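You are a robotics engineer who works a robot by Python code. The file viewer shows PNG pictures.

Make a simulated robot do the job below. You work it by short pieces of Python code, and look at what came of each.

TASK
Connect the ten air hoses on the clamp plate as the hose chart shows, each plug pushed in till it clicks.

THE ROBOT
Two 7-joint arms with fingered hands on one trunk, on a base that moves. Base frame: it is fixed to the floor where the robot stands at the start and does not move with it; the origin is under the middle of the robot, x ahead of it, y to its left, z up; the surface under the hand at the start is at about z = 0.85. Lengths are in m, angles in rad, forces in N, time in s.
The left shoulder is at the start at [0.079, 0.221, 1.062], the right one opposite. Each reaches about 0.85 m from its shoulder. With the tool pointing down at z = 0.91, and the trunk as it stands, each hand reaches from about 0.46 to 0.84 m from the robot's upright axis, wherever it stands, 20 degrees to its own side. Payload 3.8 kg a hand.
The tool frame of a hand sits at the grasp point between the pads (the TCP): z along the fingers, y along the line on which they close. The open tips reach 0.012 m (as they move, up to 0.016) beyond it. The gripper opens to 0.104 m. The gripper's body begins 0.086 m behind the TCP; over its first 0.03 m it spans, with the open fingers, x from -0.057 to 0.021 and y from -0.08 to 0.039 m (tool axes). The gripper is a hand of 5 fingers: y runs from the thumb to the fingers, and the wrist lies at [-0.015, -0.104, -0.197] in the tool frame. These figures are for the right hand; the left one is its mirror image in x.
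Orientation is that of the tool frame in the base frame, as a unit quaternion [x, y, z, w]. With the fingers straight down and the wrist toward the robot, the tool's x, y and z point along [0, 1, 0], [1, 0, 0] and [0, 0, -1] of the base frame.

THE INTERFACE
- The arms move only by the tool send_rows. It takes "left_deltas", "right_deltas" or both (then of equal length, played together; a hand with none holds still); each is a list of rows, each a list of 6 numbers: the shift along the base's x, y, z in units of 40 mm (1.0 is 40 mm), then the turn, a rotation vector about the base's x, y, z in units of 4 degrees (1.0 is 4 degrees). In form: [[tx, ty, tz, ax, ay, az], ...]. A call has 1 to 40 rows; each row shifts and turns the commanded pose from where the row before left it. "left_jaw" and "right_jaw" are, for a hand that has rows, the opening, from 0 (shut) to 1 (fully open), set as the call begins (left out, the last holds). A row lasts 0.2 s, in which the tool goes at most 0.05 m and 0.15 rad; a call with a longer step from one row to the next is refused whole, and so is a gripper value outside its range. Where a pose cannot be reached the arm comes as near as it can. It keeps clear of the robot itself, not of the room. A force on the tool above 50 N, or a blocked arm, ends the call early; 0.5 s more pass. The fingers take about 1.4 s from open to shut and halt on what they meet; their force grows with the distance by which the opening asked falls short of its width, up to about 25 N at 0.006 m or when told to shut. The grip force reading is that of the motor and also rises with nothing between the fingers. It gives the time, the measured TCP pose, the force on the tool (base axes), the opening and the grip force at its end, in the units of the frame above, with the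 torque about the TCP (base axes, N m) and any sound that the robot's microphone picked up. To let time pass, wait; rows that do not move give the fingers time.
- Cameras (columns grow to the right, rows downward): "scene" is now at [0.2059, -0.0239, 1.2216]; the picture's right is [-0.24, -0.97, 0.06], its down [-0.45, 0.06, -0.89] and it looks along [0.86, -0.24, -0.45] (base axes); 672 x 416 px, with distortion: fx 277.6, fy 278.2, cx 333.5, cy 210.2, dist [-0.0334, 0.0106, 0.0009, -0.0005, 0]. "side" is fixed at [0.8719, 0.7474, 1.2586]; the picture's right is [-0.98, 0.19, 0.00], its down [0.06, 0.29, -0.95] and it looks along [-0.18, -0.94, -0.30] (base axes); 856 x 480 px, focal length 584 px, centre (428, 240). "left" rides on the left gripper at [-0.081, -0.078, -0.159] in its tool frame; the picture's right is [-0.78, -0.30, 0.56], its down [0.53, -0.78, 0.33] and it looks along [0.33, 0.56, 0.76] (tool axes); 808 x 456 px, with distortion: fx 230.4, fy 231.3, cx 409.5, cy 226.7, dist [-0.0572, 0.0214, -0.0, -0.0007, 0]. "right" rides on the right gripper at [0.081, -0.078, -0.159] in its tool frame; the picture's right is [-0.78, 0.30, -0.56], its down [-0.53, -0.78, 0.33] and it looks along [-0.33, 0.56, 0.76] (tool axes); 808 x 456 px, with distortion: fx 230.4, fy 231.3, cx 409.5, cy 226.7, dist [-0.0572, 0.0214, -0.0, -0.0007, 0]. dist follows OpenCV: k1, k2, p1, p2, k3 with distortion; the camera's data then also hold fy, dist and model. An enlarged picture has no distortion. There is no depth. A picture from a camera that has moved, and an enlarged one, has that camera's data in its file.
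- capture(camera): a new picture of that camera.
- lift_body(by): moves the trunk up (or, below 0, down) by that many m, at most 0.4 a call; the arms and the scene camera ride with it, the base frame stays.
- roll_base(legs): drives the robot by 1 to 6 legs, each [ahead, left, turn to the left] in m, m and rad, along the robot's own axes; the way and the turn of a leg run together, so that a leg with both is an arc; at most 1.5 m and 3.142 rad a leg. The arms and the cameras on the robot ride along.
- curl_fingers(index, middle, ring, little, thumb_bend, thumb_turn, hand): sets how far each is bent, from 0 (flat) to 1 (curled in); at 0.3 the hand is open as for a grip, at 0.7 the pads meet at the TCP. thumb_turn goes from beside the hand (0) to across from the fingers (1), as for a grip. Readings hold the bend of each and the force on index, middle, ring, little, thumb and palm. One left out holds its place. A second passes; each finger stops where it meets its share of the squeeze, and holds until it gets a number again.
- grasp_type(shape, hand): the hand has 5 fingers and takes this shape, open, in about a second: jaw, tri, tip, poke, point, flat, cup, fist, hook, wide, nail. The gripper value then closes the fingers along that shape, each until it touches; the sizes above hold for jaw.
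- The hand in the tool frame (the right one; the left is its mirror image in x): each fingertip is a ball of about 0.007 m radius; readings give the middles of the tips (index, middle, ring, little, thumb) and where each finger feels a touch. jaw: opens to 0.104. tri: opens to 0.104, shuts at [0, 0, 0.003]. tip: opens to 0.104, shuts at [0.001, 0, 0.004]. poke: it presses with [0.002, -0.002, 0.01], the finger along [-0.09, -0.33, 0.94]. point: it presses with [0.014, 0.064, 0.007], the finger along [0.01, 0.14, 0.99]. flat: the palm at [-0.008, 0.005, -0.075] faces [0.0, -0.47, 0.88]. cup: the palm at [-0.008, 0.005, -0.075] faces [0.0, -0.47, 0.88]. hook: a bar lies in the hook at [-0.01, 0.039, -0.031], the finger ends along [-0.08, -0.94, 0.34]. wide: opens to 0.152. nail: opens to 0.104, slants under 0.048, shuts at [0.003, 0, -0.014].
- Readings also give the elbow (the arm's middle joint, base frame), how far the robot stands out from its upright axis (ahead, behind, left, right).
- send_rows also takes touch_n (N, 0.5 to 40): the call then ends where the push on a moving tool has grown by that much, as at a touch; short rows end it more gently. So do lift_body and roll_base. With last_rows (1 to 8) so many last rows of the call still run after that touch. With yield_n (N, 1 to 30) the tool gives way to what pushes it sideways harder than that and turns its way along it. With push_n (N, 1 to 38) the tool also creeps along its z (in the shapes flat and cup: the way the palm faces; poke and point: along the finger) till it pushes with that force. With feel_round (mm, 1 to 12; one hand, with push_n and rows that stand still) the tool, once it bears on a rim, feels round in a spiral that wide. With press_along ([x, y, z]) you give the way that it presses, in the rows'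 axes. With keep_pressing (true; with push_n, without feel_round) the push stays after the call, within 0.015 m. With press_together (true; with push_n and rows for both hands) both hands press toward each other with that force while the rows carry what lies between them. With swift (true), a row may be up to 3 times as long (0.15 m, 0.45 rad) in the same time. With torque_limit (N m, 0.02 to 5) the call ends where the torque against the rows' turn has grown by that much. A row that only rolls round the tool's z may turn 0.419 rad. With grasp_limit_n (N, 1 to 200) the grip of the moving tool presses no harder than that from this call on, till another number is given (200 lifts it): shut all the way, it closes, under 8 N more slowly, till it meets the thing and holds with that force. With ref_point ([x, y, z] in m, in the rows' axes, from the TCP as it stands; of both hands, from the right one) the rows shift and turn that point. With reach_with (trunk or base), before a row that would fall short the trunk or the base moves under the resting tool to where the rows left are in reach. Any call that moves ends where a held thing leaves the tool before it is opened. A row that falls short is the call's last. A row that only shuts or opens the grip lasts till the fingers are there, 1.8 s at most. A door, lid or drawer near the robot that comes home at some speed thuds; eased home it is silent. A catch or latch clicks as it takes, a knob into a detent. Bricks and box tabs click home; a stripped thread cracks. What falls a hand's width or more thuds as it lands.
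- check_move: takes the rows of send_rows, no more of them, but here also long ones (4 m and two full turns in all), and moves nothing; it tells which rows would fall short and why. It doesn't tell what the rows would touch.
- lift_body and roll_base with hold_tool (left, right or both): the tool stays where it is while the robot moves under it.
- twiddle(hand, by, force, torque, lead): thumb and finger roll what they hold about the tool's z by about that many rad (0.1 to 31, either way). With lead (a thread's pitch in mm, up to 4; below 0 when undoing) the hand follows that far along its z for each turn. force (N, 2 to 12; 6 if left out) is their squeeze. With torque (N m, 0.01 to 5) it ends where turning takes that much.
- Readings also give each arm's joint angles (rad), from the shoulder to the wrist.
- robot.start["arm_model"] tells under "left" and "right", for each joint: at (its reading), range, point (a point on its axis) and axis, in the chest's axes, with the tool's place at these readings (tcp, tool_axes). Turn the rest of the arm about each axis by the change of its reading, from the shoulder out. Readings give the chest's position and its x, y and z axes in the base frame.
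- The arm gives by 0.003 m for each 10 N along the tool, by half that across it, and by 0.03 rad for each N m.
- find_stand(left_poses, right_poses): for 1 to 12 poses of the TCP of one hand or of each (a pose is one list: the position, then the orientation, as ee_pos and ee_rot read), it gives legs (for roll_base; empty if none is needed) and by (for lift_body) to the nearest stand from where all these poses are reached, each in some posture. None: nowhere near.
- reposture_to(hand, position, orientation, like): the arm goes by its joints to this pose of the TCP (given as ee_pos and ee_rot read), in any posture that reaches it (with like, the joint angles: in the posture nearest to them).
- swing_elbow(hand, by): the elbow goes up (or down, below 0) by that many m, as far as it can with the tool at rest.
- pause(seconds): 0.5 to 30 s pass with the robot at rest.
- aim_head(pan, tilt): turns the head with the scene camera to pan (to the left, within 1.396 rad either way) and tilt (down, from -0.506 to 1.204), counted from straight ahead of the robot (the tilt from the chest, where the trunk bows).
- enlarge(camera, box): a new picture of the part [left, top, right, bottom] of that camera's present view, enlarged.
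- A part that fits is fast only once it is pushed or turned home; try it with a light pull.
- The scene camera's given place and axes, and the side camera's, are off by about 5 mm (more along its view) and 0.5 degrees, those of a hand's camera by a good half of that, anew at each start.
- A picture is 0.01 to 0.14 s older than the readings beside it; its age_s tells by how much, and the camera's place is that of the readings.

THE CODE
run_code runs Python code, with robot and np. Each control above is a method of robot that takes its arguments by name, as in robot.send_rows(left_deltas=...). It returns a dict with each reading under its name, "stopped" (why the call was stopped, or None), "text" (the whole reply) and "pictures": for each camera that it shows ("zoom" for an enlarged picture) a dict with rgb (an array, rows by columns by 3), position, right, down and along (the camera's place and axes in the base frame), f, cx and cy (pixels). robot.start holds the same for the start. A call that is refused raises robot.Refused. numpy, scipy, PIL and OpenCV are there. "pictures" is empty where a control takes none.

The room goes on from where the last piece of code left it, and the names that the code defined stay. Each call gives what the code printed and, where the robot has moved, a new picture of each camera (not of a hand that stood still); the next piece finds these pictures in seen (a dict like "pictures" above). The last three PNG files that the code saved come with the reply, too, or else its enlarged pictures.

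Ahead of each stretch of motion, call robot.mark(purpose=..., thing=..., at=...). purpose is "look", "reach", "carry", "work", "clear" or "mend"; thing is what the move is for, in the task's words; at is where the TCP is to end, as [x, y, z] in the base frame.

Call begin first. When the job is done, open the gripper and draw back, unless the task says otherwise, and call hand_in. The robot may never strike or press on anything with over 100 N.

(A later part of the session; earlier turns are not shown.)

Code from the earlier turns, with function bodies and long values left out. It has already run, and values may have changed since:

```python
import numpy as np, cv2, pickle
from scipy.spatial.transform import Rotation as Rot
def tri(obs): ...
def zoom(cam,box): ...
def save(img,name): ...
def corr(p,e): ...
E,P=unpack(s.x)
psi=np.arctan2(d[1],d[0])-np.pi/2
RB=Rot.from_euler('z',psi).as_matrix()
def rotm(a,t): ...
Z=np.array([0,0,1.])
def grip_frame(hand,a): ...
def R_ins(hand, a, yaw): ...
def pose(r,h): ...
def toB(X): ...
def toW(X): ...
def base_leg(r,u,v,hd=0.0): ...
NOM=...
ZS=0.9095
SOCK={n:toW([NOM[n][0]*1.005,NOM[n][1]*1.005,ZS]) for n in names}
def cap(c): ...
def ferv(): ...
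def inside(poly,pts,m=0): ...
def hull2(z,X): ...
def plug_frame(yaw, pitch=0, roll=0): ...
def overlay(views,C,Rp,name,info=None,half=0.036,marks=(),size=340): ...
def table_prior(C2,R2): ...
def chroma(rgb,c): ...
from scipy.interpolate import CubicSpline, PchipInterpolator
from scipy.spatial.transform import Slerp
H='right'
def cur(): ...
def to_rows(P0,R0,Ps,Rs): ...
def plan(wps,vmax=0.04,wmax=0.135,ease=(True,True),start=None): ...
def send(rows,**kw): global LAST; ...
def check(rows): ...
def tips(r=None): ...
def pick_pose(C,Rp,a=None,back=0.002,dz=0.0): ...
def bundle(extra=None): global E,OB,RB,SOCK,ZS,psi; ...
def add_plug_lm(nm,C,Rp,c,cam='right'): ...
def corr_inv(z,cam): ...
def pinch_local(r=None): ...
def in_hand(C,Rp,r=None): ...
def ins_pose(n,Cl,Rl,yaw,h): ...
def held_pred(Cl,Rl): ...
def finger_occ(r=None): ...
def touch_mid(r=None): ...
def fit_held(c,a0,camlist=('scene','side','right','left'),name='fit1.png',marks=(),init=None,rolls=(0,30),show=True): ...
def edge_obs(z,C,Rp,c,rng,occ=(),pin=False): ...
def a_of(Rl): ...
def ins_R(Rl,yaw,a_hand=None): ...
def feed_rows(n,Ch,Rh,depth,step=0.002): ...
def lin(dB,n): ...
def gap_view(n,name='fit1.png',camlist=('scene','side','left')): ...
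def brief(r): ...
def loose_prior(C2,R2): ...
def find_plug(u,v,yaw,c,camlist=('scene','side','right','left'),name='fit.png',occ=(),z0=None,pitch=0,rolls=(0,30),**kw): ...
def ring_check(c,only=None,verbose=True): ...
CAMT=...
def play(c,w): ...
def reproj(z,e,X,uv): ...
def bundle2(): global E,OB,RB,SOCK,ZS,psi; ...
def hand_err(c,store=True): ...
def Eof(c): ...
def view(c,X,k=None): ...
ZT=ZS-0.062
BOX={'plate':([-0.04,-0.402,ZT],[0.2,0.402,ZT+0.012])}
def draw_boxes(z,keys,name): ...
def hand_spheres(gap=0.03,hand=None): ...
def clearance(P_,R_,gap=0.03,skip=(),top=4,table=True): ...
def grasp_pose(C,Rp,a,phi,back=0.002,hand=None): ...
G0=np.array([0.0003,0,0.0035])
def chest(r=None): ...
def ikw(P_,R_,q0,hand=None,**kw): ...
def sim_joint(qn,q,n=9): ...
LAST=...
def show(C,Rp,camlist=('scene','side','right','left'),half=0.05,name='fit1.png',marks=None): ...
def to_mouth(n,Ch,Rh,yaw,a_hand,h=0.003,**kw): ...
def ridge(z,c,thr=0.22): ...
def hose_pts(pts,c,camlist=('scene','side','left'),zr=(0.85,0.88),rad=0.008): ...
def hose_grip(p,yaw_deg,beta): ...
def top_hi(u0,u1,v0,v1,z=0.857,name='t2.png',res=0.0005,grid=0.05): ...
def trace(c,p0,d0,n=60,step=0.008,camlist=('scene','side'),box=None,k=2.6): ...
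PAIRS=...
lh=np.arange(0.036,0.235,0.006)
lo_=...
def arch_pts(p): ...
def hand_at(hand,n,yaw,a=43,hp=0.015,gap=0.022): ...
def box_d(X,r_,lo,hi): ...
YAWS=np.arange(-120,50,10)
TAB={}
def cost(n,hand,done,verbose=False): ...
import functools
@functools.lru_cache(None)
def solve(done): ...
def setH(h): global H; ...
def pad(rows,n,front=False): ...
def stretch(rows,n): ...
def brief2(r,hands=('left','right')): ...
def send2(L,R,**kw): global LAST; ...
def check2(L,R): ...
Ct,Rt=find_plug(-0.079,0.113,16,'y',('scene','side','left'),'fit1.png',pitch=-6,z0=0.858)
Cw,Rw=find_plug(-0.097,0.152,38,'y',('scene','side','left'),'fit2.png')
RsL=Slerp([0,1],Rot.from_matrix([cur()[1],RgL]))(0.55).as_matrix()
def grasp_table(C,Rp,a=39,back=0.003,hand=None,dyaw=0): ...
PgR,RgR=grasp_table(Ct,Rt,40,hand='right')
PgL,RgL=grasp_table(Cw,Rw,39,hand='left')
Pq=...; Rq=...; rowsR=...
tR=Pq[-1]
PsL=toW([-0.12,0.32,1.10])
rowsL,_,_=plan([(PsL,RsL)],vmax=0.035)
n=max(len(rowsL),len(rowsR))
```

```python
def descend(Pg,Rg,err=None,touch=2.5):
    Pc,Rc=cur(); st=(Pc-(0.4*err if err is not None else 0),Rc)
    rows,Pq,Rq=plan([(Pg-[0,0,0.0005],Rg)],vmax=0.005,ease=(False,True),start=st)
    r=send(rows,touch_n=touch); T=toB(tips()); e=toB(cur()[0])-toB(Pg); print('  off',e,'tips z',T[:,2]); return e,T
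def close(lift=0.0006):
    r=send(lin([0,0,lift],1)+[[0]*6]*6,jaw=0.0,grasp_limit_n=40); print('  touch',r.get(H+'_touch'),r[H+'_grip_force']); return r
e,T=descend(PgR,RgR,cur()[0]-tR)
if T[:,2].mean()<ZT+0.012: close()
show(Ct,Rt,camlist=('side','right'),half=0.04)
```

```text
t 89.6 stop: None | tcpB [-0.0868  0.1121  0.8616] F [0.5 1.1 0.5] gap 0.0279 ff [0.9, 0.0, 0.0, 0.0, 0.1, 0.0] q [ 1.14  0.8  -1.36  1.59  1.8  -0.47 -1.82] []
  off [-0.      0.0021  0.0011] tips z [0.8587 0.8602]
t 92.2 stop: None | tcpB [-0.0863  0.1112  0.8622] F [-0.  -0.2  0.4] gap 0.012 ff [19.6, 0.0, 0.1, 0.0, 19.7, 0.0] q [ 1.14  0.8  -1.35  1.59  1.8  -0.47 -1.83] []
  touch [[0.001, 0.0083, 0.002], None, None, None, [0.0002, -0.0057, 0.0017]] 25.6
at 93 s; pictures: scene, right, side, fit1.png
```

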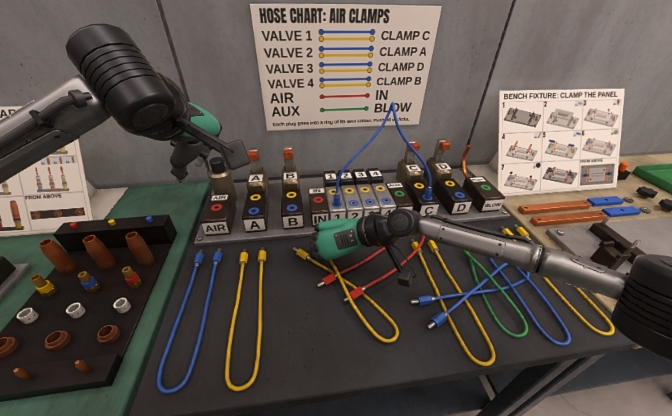

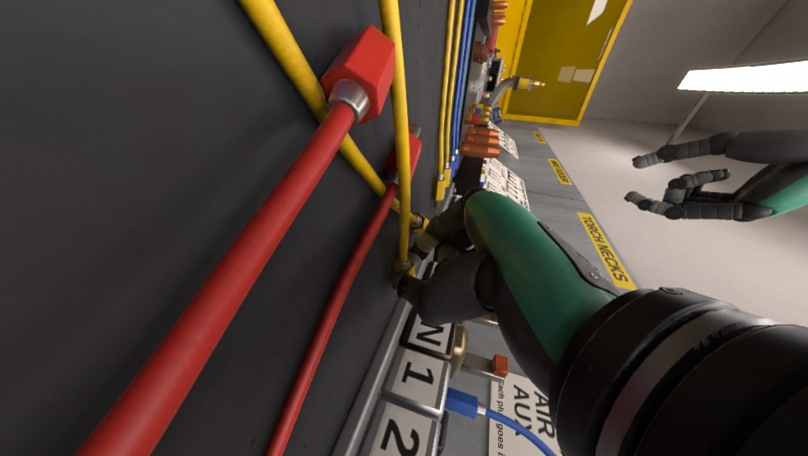

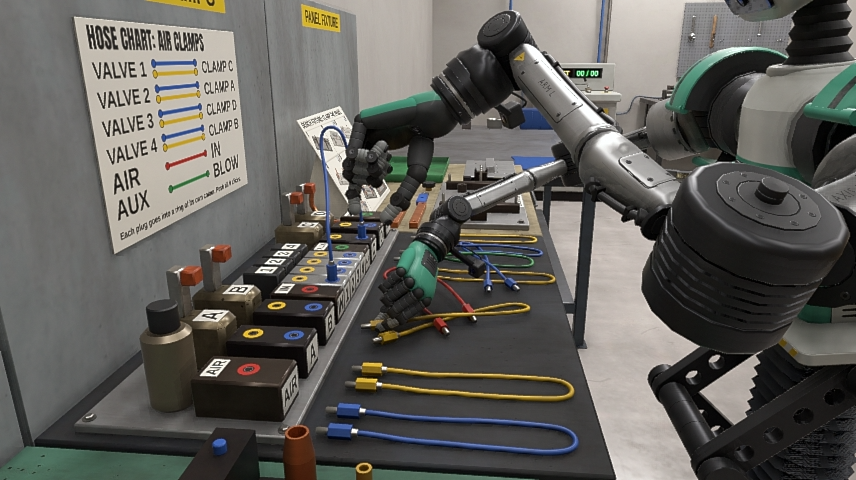

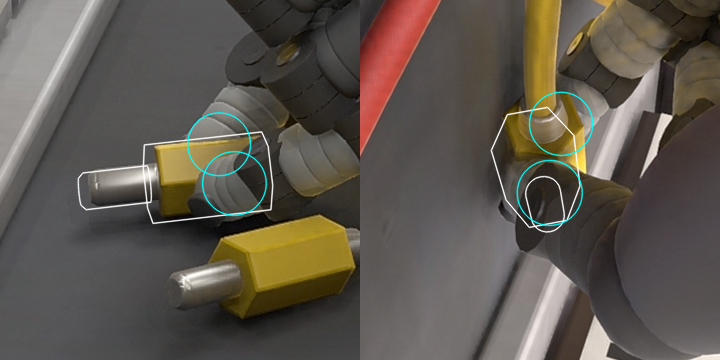

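```python
HELD={}
def nominal_hold(Rp,hand=None):
    hand=hand or H; P_,R_=pose(LAST,hand); t=LAST.get(hand+'_touch'); 
    g=(np.array(t[0])+np.array(t[4]))/2 if t and t[0] is not None and t[4] is not None else G0
    Rl=R_.T@Rp; HELD[hand]=(g+0.002*Rl[:,2],Rl); print(hand,'a',(a_of(Rl)*(1 if hand=='right' else -1)).round(1))
nominal_hold(Rt,'right')
setH('right'); Pc,Rc=cur(); R2=rotm(Z,np.radians(-32))@Rc; P2=toW([-0.09,-0.045,0.925])
rowsR,Pq,Rq=plan([(Pc+[0,0,0.022],Rc),(toW([-0.088,0.06,0.918]),None),(P2,R2)],vmax=0.025)
setH('left'); PhL=PgL+[0,0,0.05]
rowsL,PqL,RqL=plan([(PgL+RB@[-0.01,0.05,0.11],None),(PhL,RgL)],vmax=0.03)
rowsL=pad(rowsL,len(rowsL)+4,front=True); print(len(rowsL),len(rowsR))
if check2(rowsL,rowsR):
    robot.mark(purpose='carry',thing='yellow hose plug for CLAMP C; left hand reaches for the other plug',at=P2.tolist())
    r=send2(rowsL,rowsR); errL=pose(r,'left')[0]-PhL
    Cw,Rw=find_plug(-0.1013,0.1509,45,'y',('scene','side','left','right'),'fit2.png',occ=finger_occ(),half=0.06)
```

```text
right a 39.2
15 10
15 rows: ['every row is in reach']
t 96.2 stop: None []
   L [-0.1047  0.1442  0.9104] F [-0.1 -0.1  0.1] gap 0.0287 ff [0.0, 0.0, 0.1, 0.1, 0.0, 0.1] q [ 1.33  0.25 -1.56  1.66  0.18 -1.42  0.41] elb [-0.36  0.43  1.07]
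   R [-0.0898 -0.0465  0.9244] F [ 0.4 -0.5 -0.3] gap 0.0116 ff [19.3, 0.0, 0.0, 0.0, 19.4, 0.0] q [ 1.18  1.2  -1.32  1.95  0.88 -0.44 -0.6 ] elb [-0.51 -0.32  1.12]
plug [-0.1039  0.1531  0.8577] yaw 46.1 pitch 5.4 roll 10.3 [0, 71, 60, 63] [ 0.   0.   0.  -0.6 -0.1  0.2 -0.6 -0.4] 0.53
at 96 s; pictures: scene, right, left, side, fit2.png
```

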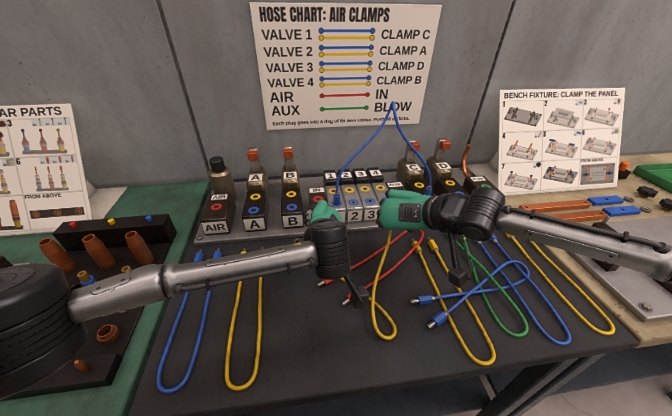

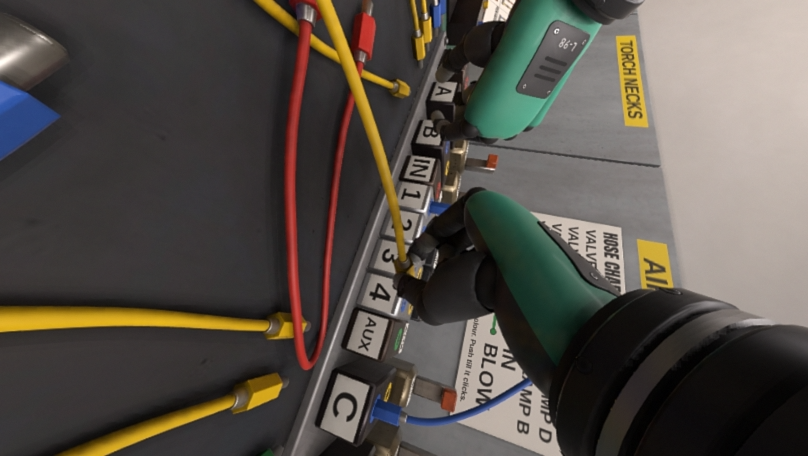

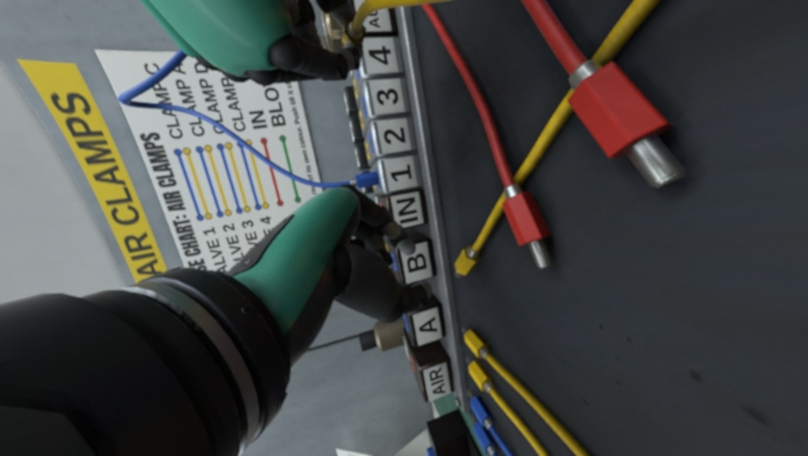

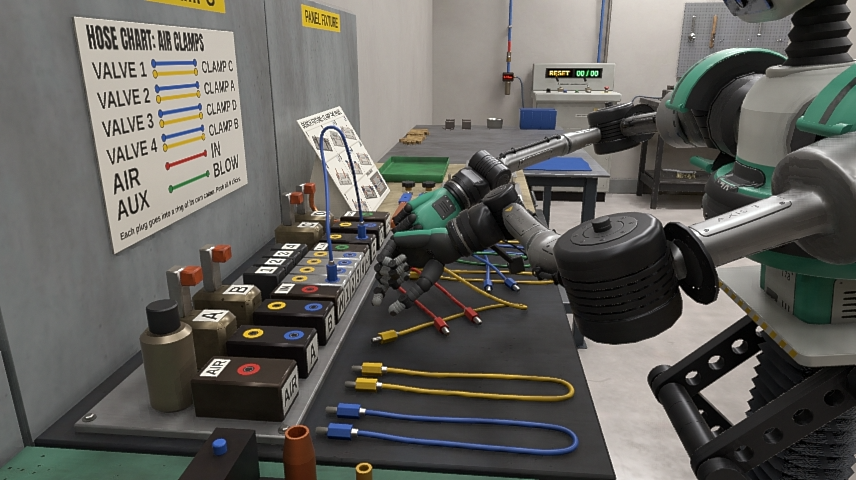

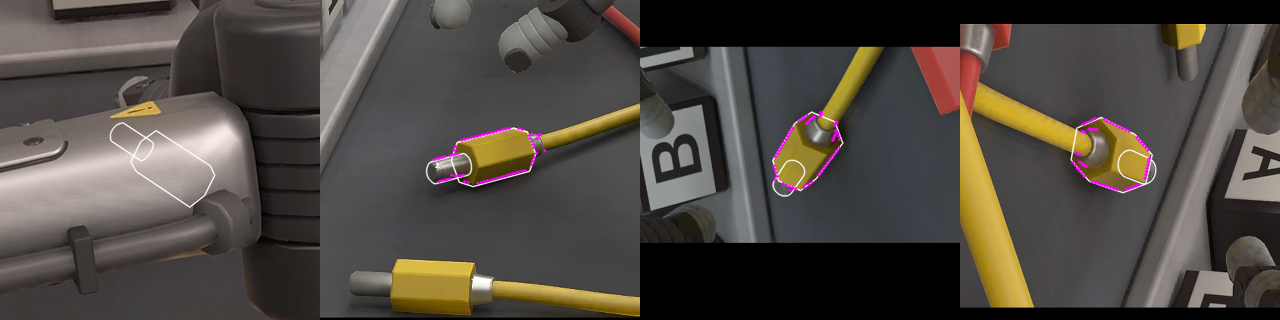

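```python
setH('left'); PgL,RgL=grasp_table(Cw,Rw,39,back=0.004,hand='left'); Pc,Rc=cur()
robot.mark(purpose='reach',thing='yellow hose plug for VALVE 1',at=PgL.tolist())
rows,Pq,Rq=plan([(PgL+[0,0,0.014],RgL)],vmax=0.02,start=(Pc-0.5*errL,Rc)); r=send(rows); err=cur()[0]-Pq[-1]; print(err@RB)
e,T=descend(PgL,RgL,err)
if T[:,2].mean()<ZT+0.012 and np.linalg.norm(e[:2])<0.004: close(); nominal_hold(Rw)
show(Cw,Rw,camlist=('side','left','right'),half=0.04)
```

```text
t 97.8 stop: None | tcpB [-0.1078  0.1488  0.8737] F [ 0.1  0.1 -0.1] gap 0.0287 ff [0.1, 0.0, 0.0, 0.0, 0.0, 0.0] q [ 1.28  0.26 -1.62  1.63  0.11 -1.39  0.48] []
[ 0.0006  0.0004 -0.0002]
t 99.0 stop: None | tcpB [-0.1077  0.1485  0.8607] F [0.3 0.1 0.7] gap 0.0287 ff [0.0, 0.0, 0.0, 0.0, 0.4, 0.0] q [ 1.26  0.24 -1.62  1.6   0.09 -1.37  0.5 ] []
  off [0.0006 0.0001 0.0008] tips z [0.8588 0.8583]
t 101.7 stop: None | tcpB [-0.1076  0.1483  0.8612] F [-0.1 -0.3 -0.2] gap 0.0124 ff [21.8, 0.1, 0.0, 0.1, 22.0, 0.0] q [ 1.26  0.24 -1.62  1.6   0.09 -1.37  0.5 ] []
  touch [[-0.0003, 0.0093, 0.003], None, None, None, [-0.0001, -0.0055, 0.0022]] 24.8
left a 44.5
at 102 s; pictures: scene, left, side, fit1.png
```

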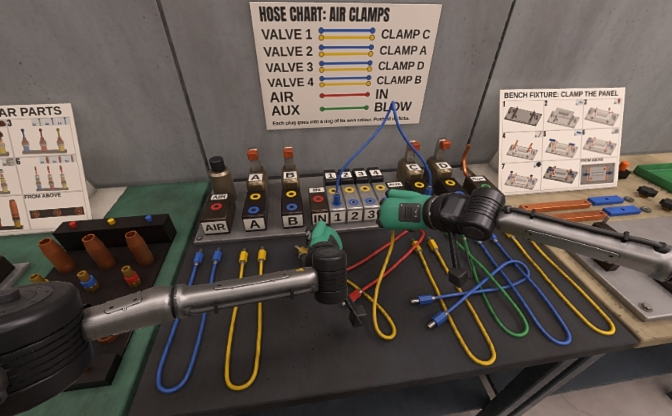

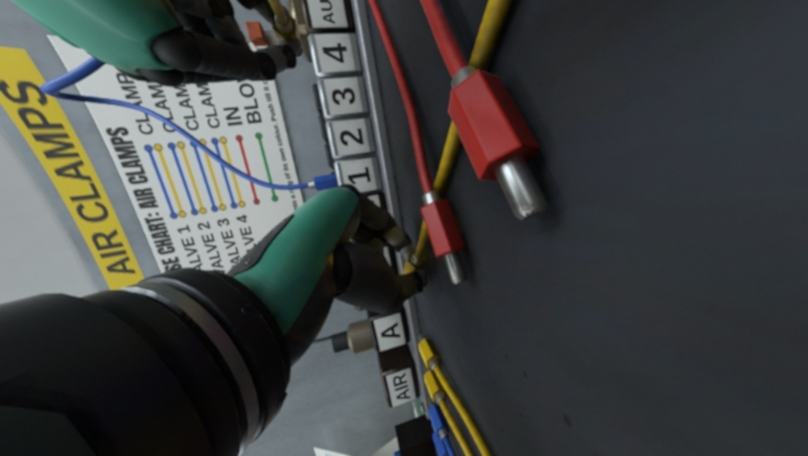

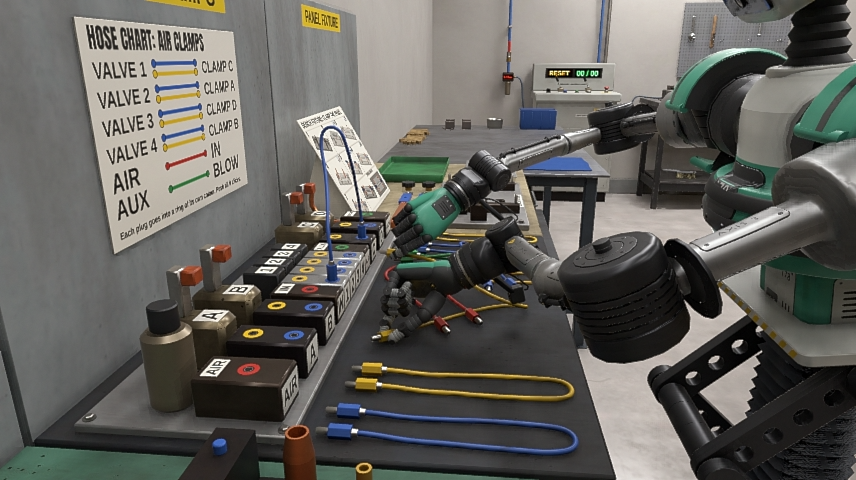

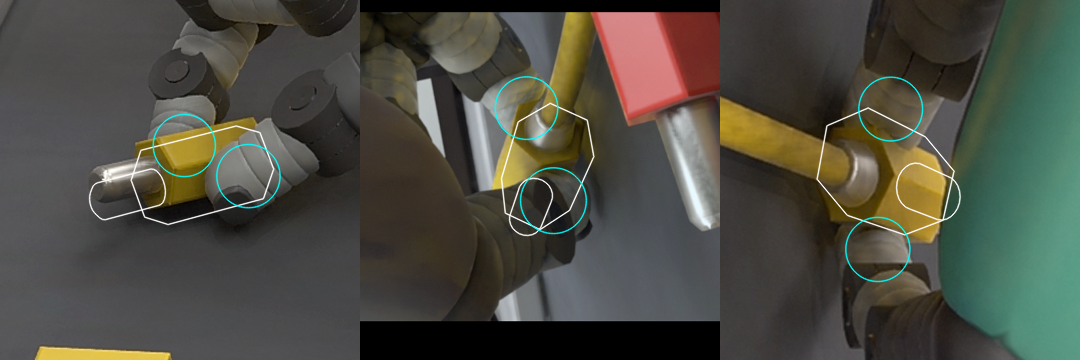

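```python
def sgn(h=None): return 1 if (h or H)=='right' else -1
def a_of(Rl,h=None): return np.degrees(np.arctan2(-sgn(h)*Rl[0,2],Rl[2,2]))
def ins_R(Rl,yaw,a_hand=None,h=None):
    s=sgn(h); e3=Rl[:,2].copy()
    if a_hand is not None: e3=rotm([0,1,0],s*np.radians(a_of(Rl,h)-a_hand))@e3
    e2=np.array([0,1.,0])-e3*e3[1]; e2/=np.linalg.norm(e2); y=psi+np.radians(s*yaw)
    w2=np.array([np.cos(y),np.sin(y),0])
    return np.c_[np.cross(w2,-Z),w2,-Z]@np.c_[np.cross(e2,e3),e2,e3].T
def over(h,n,yaw,hgt,dB=(0,0),a_hand=43):
    Cl,Rl=HELD[h]; R_=ins_R(Rl,yaw,a_hand,h); tipl=Cl+Rl[:,2]*0.028
    return SOCK[n]+RB@[dB[0],dB[1],hgt]-R_@tipl,R_
def mixR(Ra,Rb,f): return Slerp([0,1],Rot.from_matrix([Ra,Rb]))(f).as_matrix()
def plan2(wL,wR,**kw):
    out=[]
    for h,w in (('left',wL),('right',wR)):
        setH(h); out.append(plan(w,**kw))
    n=max(len(out[0][0]),len(out[1][0])); return stretch(out[0][0],n),stretch(out[1][0],n),out
def path_clear(out,gap=0.015,skip=()):
    for h,o in zip(('left','right'),out):
        setH(h); print(h,min(clearance(P_,R_,gap,top=1,table=False,skip=skip) for P_,R_ in zip(o[1],o[2])))
PLf,RLf=over('left','1y',0,0.085,(-0.15,0.03)); PRf,RRf=over('right','Cy',-20,0.085,(-0.15,0.0))
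PL,RL=pose(LAST,'left'); PR,RR=pose(LAST,'right')
L,R_,out=plan2([(PL+RB@[0,0.012,0.025],RL),(toW([-0.10,0.175,0.955]),mixR(RL,RLf,0.3))],[(toW([-0.095,-0.085,0.975]),mixR(RR,RRf,0.3))],vmax=0.02)
L2,R2_,out2=None,None,None
if check2(L,R_):
    robot.mark(purpose='carry',thing='yellow hose to VALVE 1 and CLAMP C',at=over('right','Cy',-20,0.003)[0].tolist())
    r=send2(L,R_)
z=zoom('side',[340,200,600,370])
```

```text
8 rows: ['every row is in reach']
t 103.8 stop: None []
   L [-0.1017  0.1737  0.9554] F [-0.3 -0.2  0.5] gap 0.0124 ff [21.7, 0.0, 0.0, 0.0, 21.9, 0.1] q [ 1.29  0.43 -1.27  1.77  0.46 -1.35  0.59] elb [-0.38  0.48  1.08]
   R [-0.0953 -0.0864  0.974 ] F [-0.4 -0.1  0.3] gap 0.011 ff [19.7, 0.1, 0.0, 0.1, 19.7, 0.0] q [ 1.19  1.31 -1.19  1.95  1.16 -0.51 -0.18] elb [-0.53 -0.33  1.14]
at 104 s; pictures: scene, right, left, side, 1061_zoom.png
```

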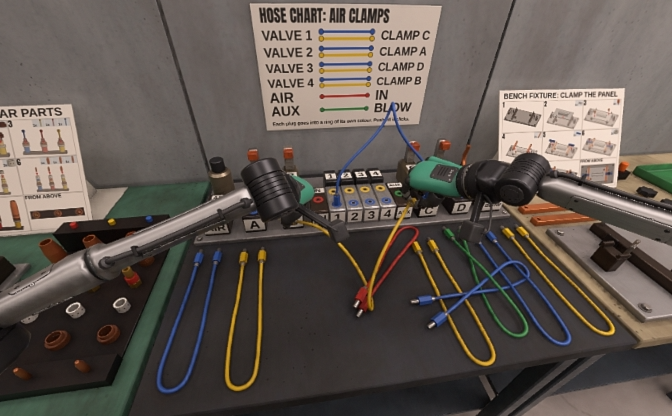

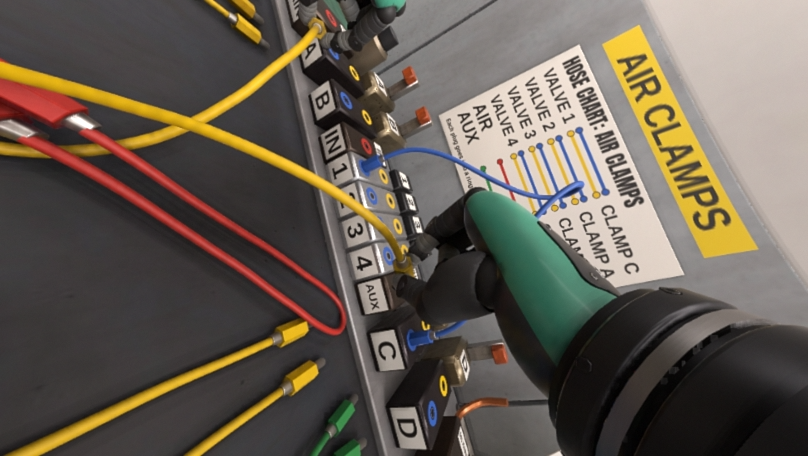

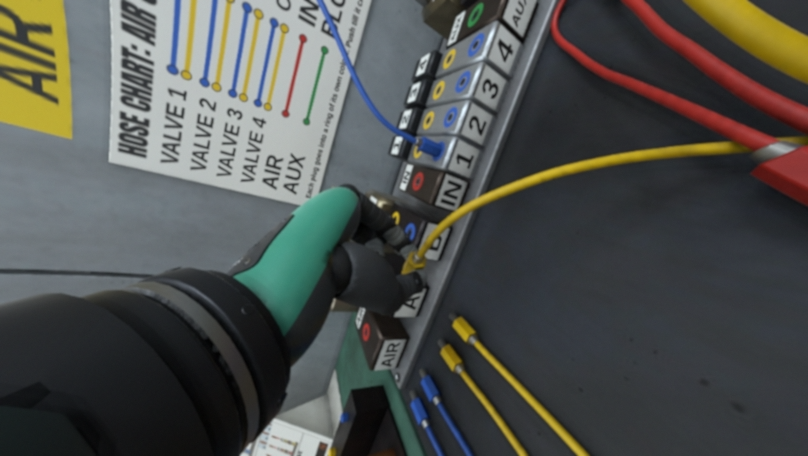

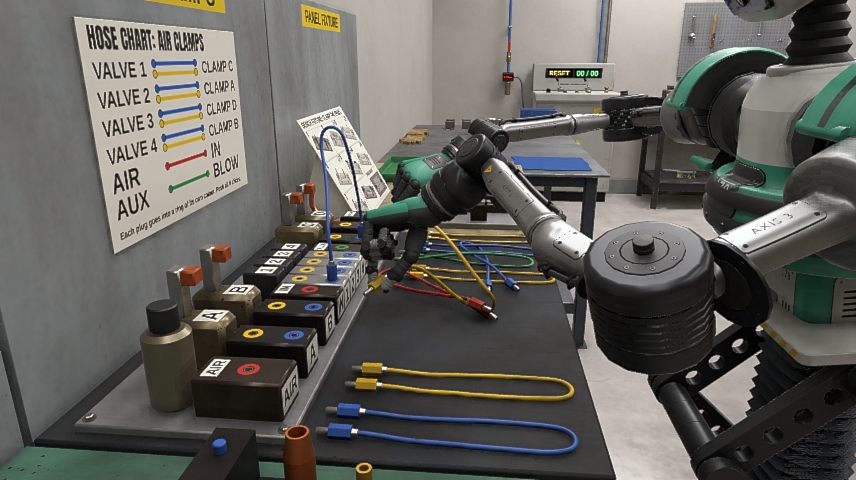

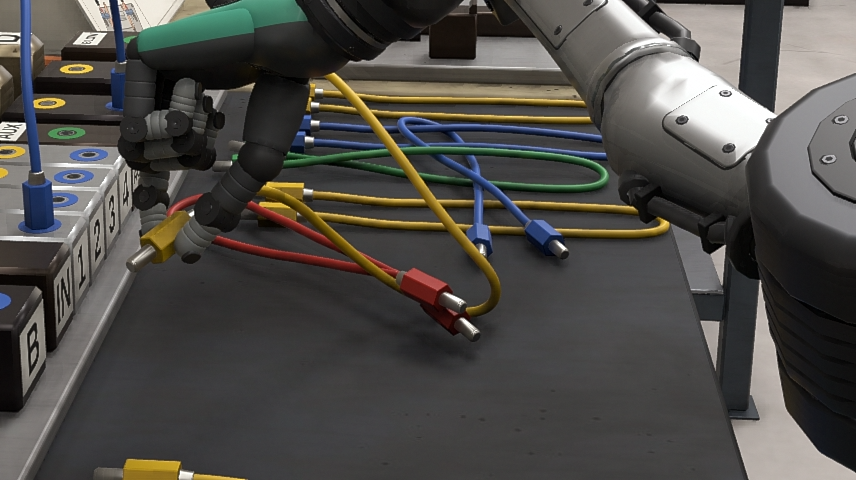

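```python
def tri_px(pairs):
    X,e=tri([(corr(cap(c),Eof(c)),uv) for c,uv in pairs]); return toB(X).round(4),e.round(4)
za=corr(zoom('side',[370,245,520,335]),E['side']); zb=corr(zoom('scene',[320,215,470,325]),E['scene'])
```

```text
at 107 s; pictures: 1063_zoom.png, 1064_zoom.png
```

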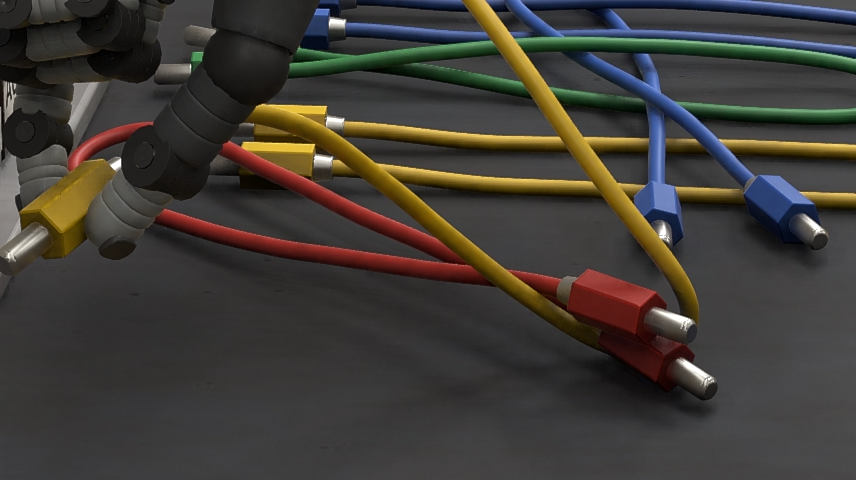

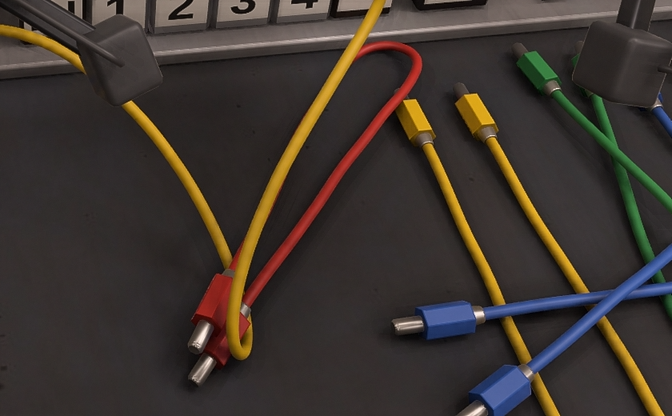

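```python
for nm,ua,ub in [('crook',(690,305),(240,355)),('Ra tip',(690,330),(196,347)),('Rb tip',(710,388),(196,380)),('Ra fer',(565,292),(229,273)),('red U',(95,142),(403,50)),('ylw at Ra',(560,318),(231,270))]:
    X,e=tri([(za,ua),(zb,ub)]); print(nm,toB(X),e)
for h in ('left','right'):
    setH(h); Ch,Rh=fit_held('y',[40,52,64],camlist=('scene','side','left','right'),name=h+'.png')
```

```text
crook [-0.2655  0.0409  0.8712] [0.0024 0.0024]
Ra tip [-0.2631  0.0626  0.8741] [0.0002 0.0002]
Rb tip [-0.2695  0.0627  0.8555] [0.0005 0.0005]
Ra fer [-0.2245  0.0371  0.8743] [0.0006 0.0006]
red U [-0.0492 -0.1273  0.8545] [0.0013 0.0013]
ylw at Ra [-0.2208  0.0348  0.8665] [0.0036 0.0036]
held: Cl [0.0021 0.0021 0.0057] a -51.7 side -0.9 axisB [ 0.5232  0.8118 -0.2592] tipB [-0.0825  0.1986  0.9441] grip at -0.0042 [14, 50, 33, 65] [-0.2  0.1  0.2 -0.3  0.2  0.1 -0.   0. ] 0.49
held: Cl [-0.0003  0.0019  0.0046] a 48.7 side 3.1 axisB [ 0.8277 -0.502  -0.2508] tipB [-0.0685 -0.0995  0.9638] grip at -0.0034 [34, 8, 24] [-0.1  0.  -0.  -0.2 -0.2  0.1] 0.61
at 107 s; pictures: left.png, right.png
```

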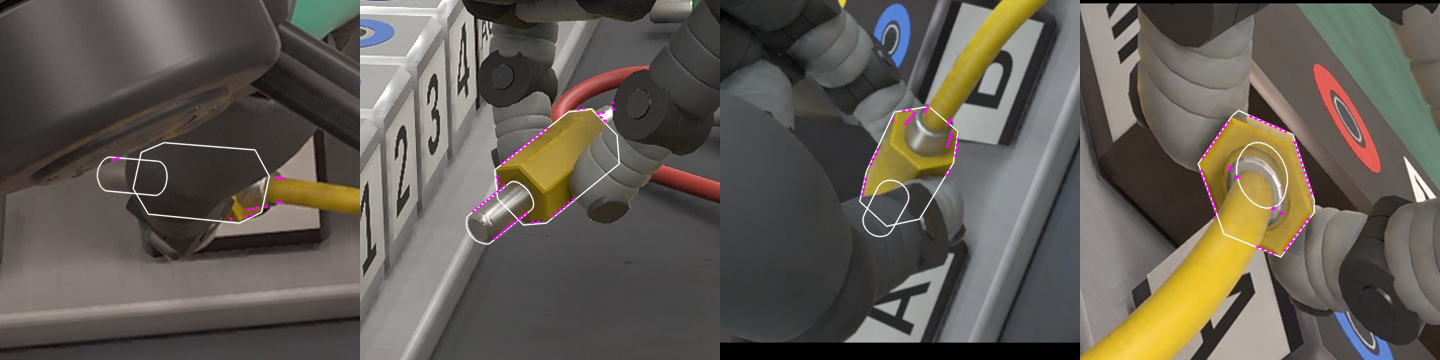

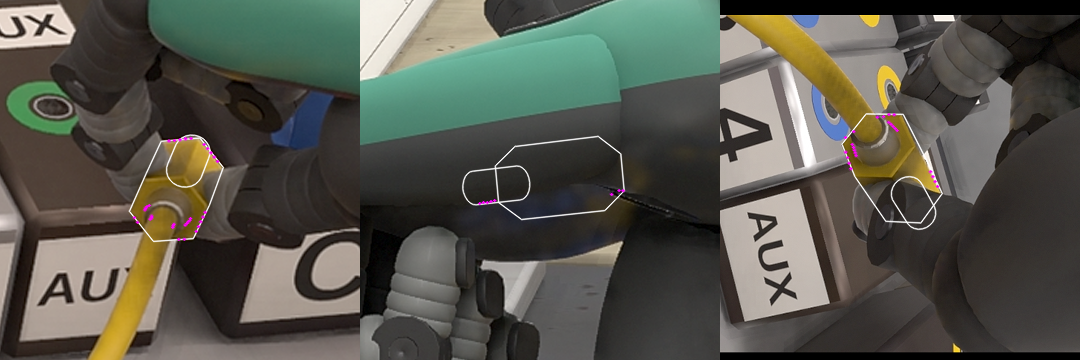

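```python
def measure_hold(h,c,a0,camlist=('scene','side','left','right'),name=None,marks=(),init=None):
    setH(h); Ch,Rh=fit_held(c,a0,camlist=camlist,name=name or h+'.png',marks=marks,init=init); HELD[h]=in_hand(Ch,Rh); return Ch,Rh
for h,a0 in (('left',52),('right',49)):
    setH(h); Ch,Rh=fit_held('y',[a0],camlist=('scene','side','left','right') if h=='left' else ('scene','right'),show=False); HELD[h]=in_hand(Ch,Rh)
def hold_pose(h,pB,yaw,pitch,a=None):
    a=a or a_of(HELD[h][1],h); Rp=plug_frame(psi+np.radians(yaw),np.radians(pitch))
    return grasp_pose(toW(pB),Rp,a,0,0.0,h)
def vee(M,theta,spread=0.22,splay=22):
    out=[]
    for h,s in (('left',1),('right',-1)):
        th=np.radians(theta); sp=np.radians(splay); d=np.array([np.cos(th)*np.cos(sp),s*np.sin(sp),np.sin(th)*np.cos(sp)])
        e2=np.array([0,-s,0.]); e2=e2-d*(e2@d); e2/=np.linalg.norm(e2); d=RB@d; e2=RB@e2
        R_=np.c_[np.cross(e2,d),e2,d]@grip_frame(h,np.radians(a_of(HELD[h][1],h))).T
        out.append((toW(np.array(M)+[0,s*spread/2,0])-R_@G0,R_))
    return out
V05=vee((-0.07,0.015,1.02),25,0.24,28); V1=vee((-0.045,-0.035,1.065),52)
L,R_,out=plan2([V05[0],V1[0]],[V05[1],V1[1]],vmax=0.02,wmax=0.12); path_clear(out)
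if check2(L,R_):
    robot.mark(purpose='mend',thing='slide the yellow hose off the red hose caught in its bend',at=V1[1][0].tolist())
    r=send2(L,R_)
z=zoom('side',[350,200,560,350]); z=zoom('scene',[300,190,500,340])
```

```text
held: Cl [0.0021 0.0021 0.0057] a -51.7 side -0.9 axisB [ 0.5231  0.8118 -0.2593] tipB [-0.0825  0.1986  0.9441] grip at -0.0042 [15, 51, 33, 65] [-0.2  0.1  0.2 -0.3  0.2  0.1 -0.   0. ] 0.51
held: Cl [-0.0003  0.0019  0.0048] a 48.3 side 3.2 axisB [ 0.8283 -0.4979 -0.257 ] tipB [-0.0683 -0.0994  0.9634] grip at -0.0035 [33, 25] [-0.  -0.1 -0.1  0. ] 0.59
left [(0.0704, 'B', 'idxT')]
right [(0.082, 'valves', 'idxT')]
14 rows: ['every row is in reach']
t 110.4 stop: None []
   L [-0.0463  0.0743  1.0669] F [ 0.1 -0.3  0. ] gap 0.0123 ff [21.7, 0.1, 0.1, 0.0, 21.7, 0.0] q [ 1.39  0.29 -1.59  1.65 -0.52 -1.    0.46] elb [-0.36  0.44  1.09]
   R [-0.0494 -0.1421  1.0656] F [-0.3  0.4 -0.7] gap 0.0109 ff [20.0, 0.0, 0.0, 0.0, 20.0, 0.0] q [ 0.43  1.22 -0.52  1.9  -1.5  -0.29  1.36] elb [-0.56 -0.33  1.08]
at 111 s; pictures: scene, right, left, side, 1124_zoom.png, 1127_zoom.png, 1128_zoom.png
```

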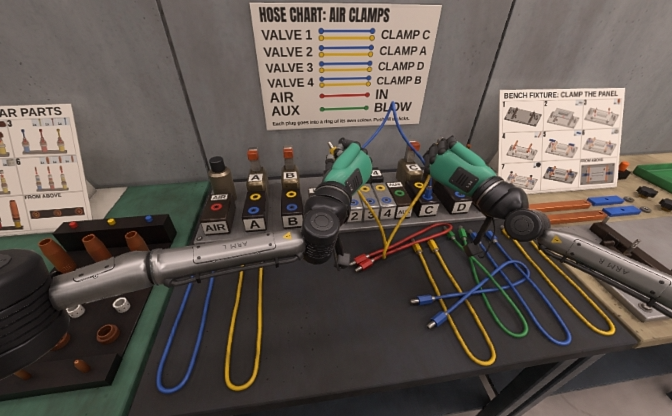

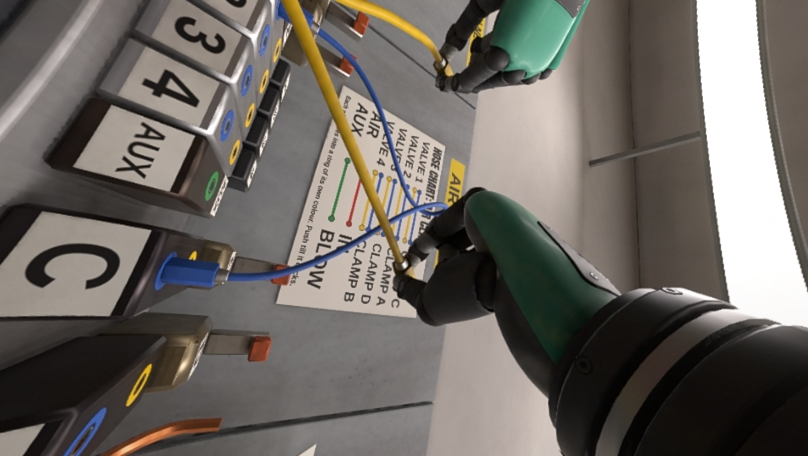

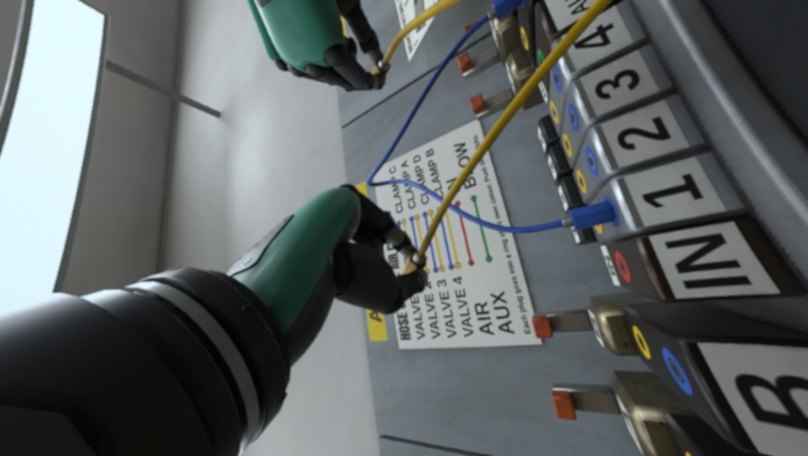

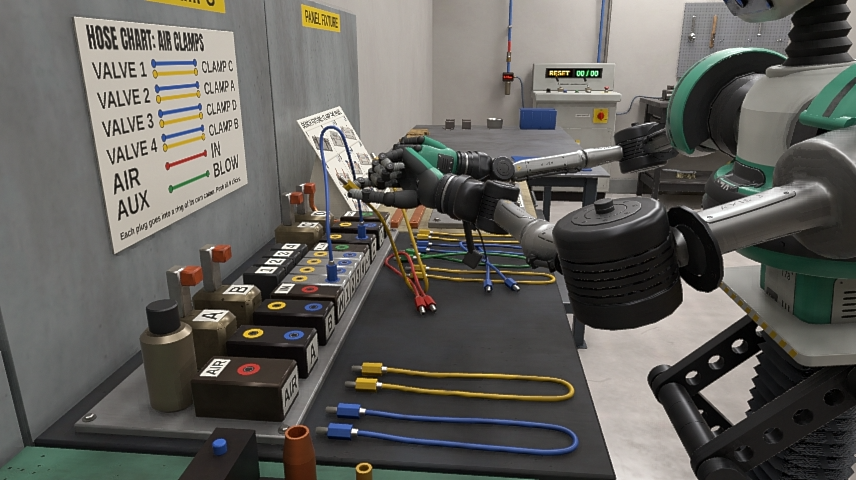

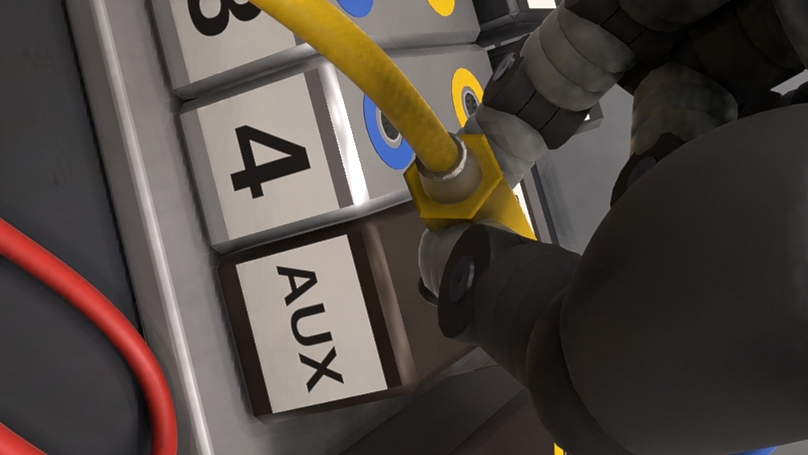

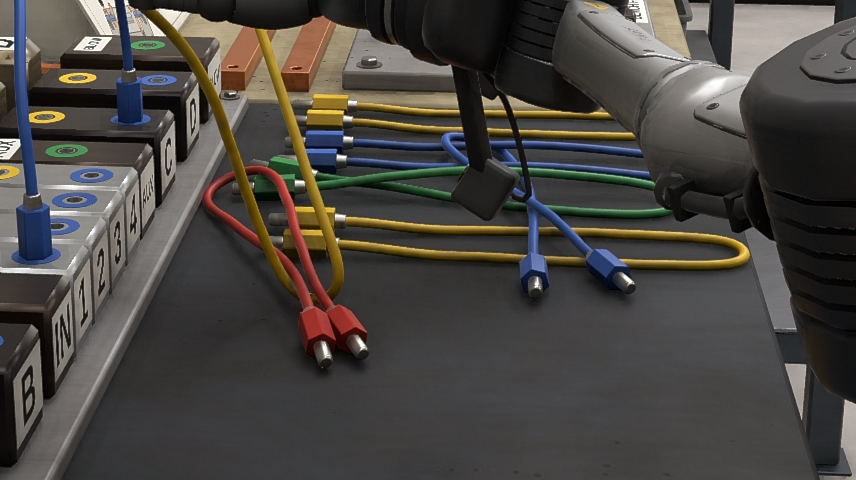

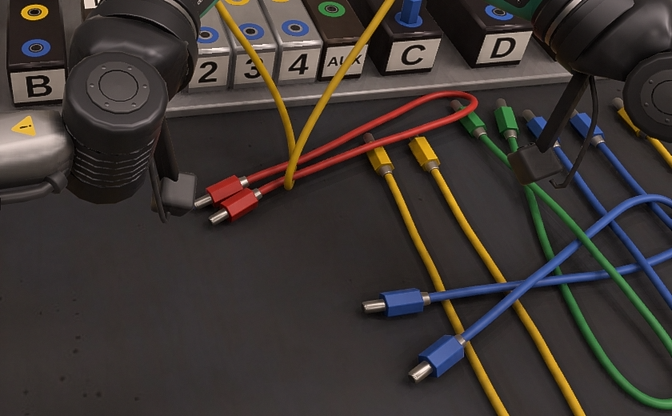

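```python
za=corr(zoom('side',[350,200,560,350]),E['side']); zb=corr(zoom('scene',[300,190,500,340]),E['scene'])
for nm,ua,ub in [('crook',(322,298),(290,183)),('Ra tip',(325,360),(196,203)),('Rb tip',(361,352),(212,220)),('Ra fer',(306,303),(245,180)),('red U',(237,172),(470,97))]:
    X,e=tri([(za,ua),(zb,ub)]); print(nm,toB(X),e)
for h in ('left','right'): print(h,toB(pose(LAST,h)[0]+pose(LAST,h)[1]@CAMT[h][0]))
save(za['rgb'][200:400,220:420].repeat(3,0).repeat(3,1),'a.png')
```

```text
crook [-0.1366 -0.0251  0.8566] [0.0005 0.0005]
Ra tip [-0.1466  0.0545  0.8557] [0.0006 0.0006]
Rb tip [-0.1649  0.0454  0.8564] [0. 0.]
Ra fer [-0.134   0.0124  0.8669] [0.0023 0.0023]
red U [-0.0603 -0.217   0.8624] [0.0003 0.0003]
left [-0.216   0.0861  0.9707]
right [-0.2113 -0.1507  0.9599]
at 113 s; pictures: a.png
```

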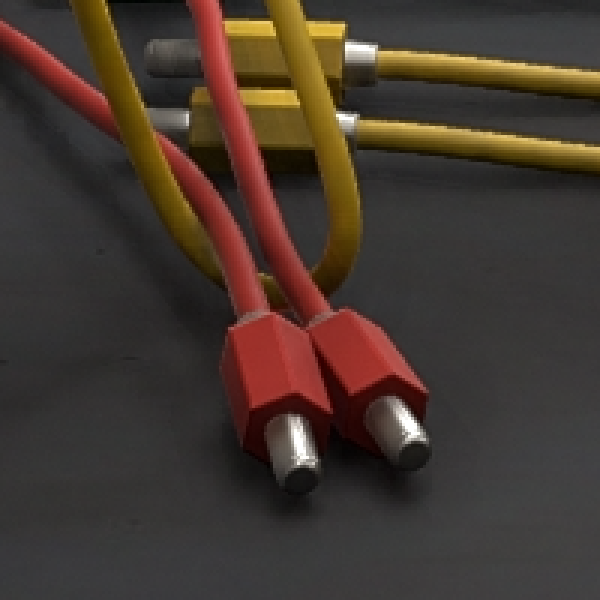

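```python
def baseB(r=None):
    x,y,h=(r or LAST)['robot x, y, heading']; b=toB([x,y,0]); return np.array([b[0],b[1],np.degrees(h-psi)])
def roll_to(u,v,hd=0.0,**kw):
    global LAST
    LAST=robot.roll_base(legs=[base_leg(LAST,u,v,np.radians(hd))],**kw); print('base',baseB(),LAST['stopped'],LAST['t'],[l for l in LAST['text'].split('\n') if l.startswith('heard')]); return LAST
r=send2(lin([0.003,0,-0.005],1),lin([0.003,0,-0.005],1))
b=baseB(); r=roll_to(b[0]+0.005,b[1]-0.06,0)
z=zoom('side',[350,200,560,350]); z=zoom('scene',[280,190,480,340])
```

```text
t 113.6 stop: None []
   L [-0.0442  0.0754  1.06  ] F [ 0.5 -0.2 -0.1] gap 0.0123 ff [22.0, 0.0, 0.1, 0.1, 21.9, 0.0] q [ 1.38  0.29 -1.59  1.64 -0.54 -0.99  0.47] elb [-0.36  0.44  1.09]
   R [-0.0444 -0.1412  1.0609] F [-0.4  0.1  0.4] gap 0.0107 ff [19.3, 0.1, 0.0, 0.0, 19.3, 0.0] q [ 0.44  1.2  -0.54  1.88 -1.54 -0.29  1.37] elb [-0.56 -0.32  1.07]
base [-0.671   0.1014 -0.257 ] None 115.4 []
at 116 s; pictures: scene, right, left, side, 1134_zoom.png, 1135_zoom.png
```

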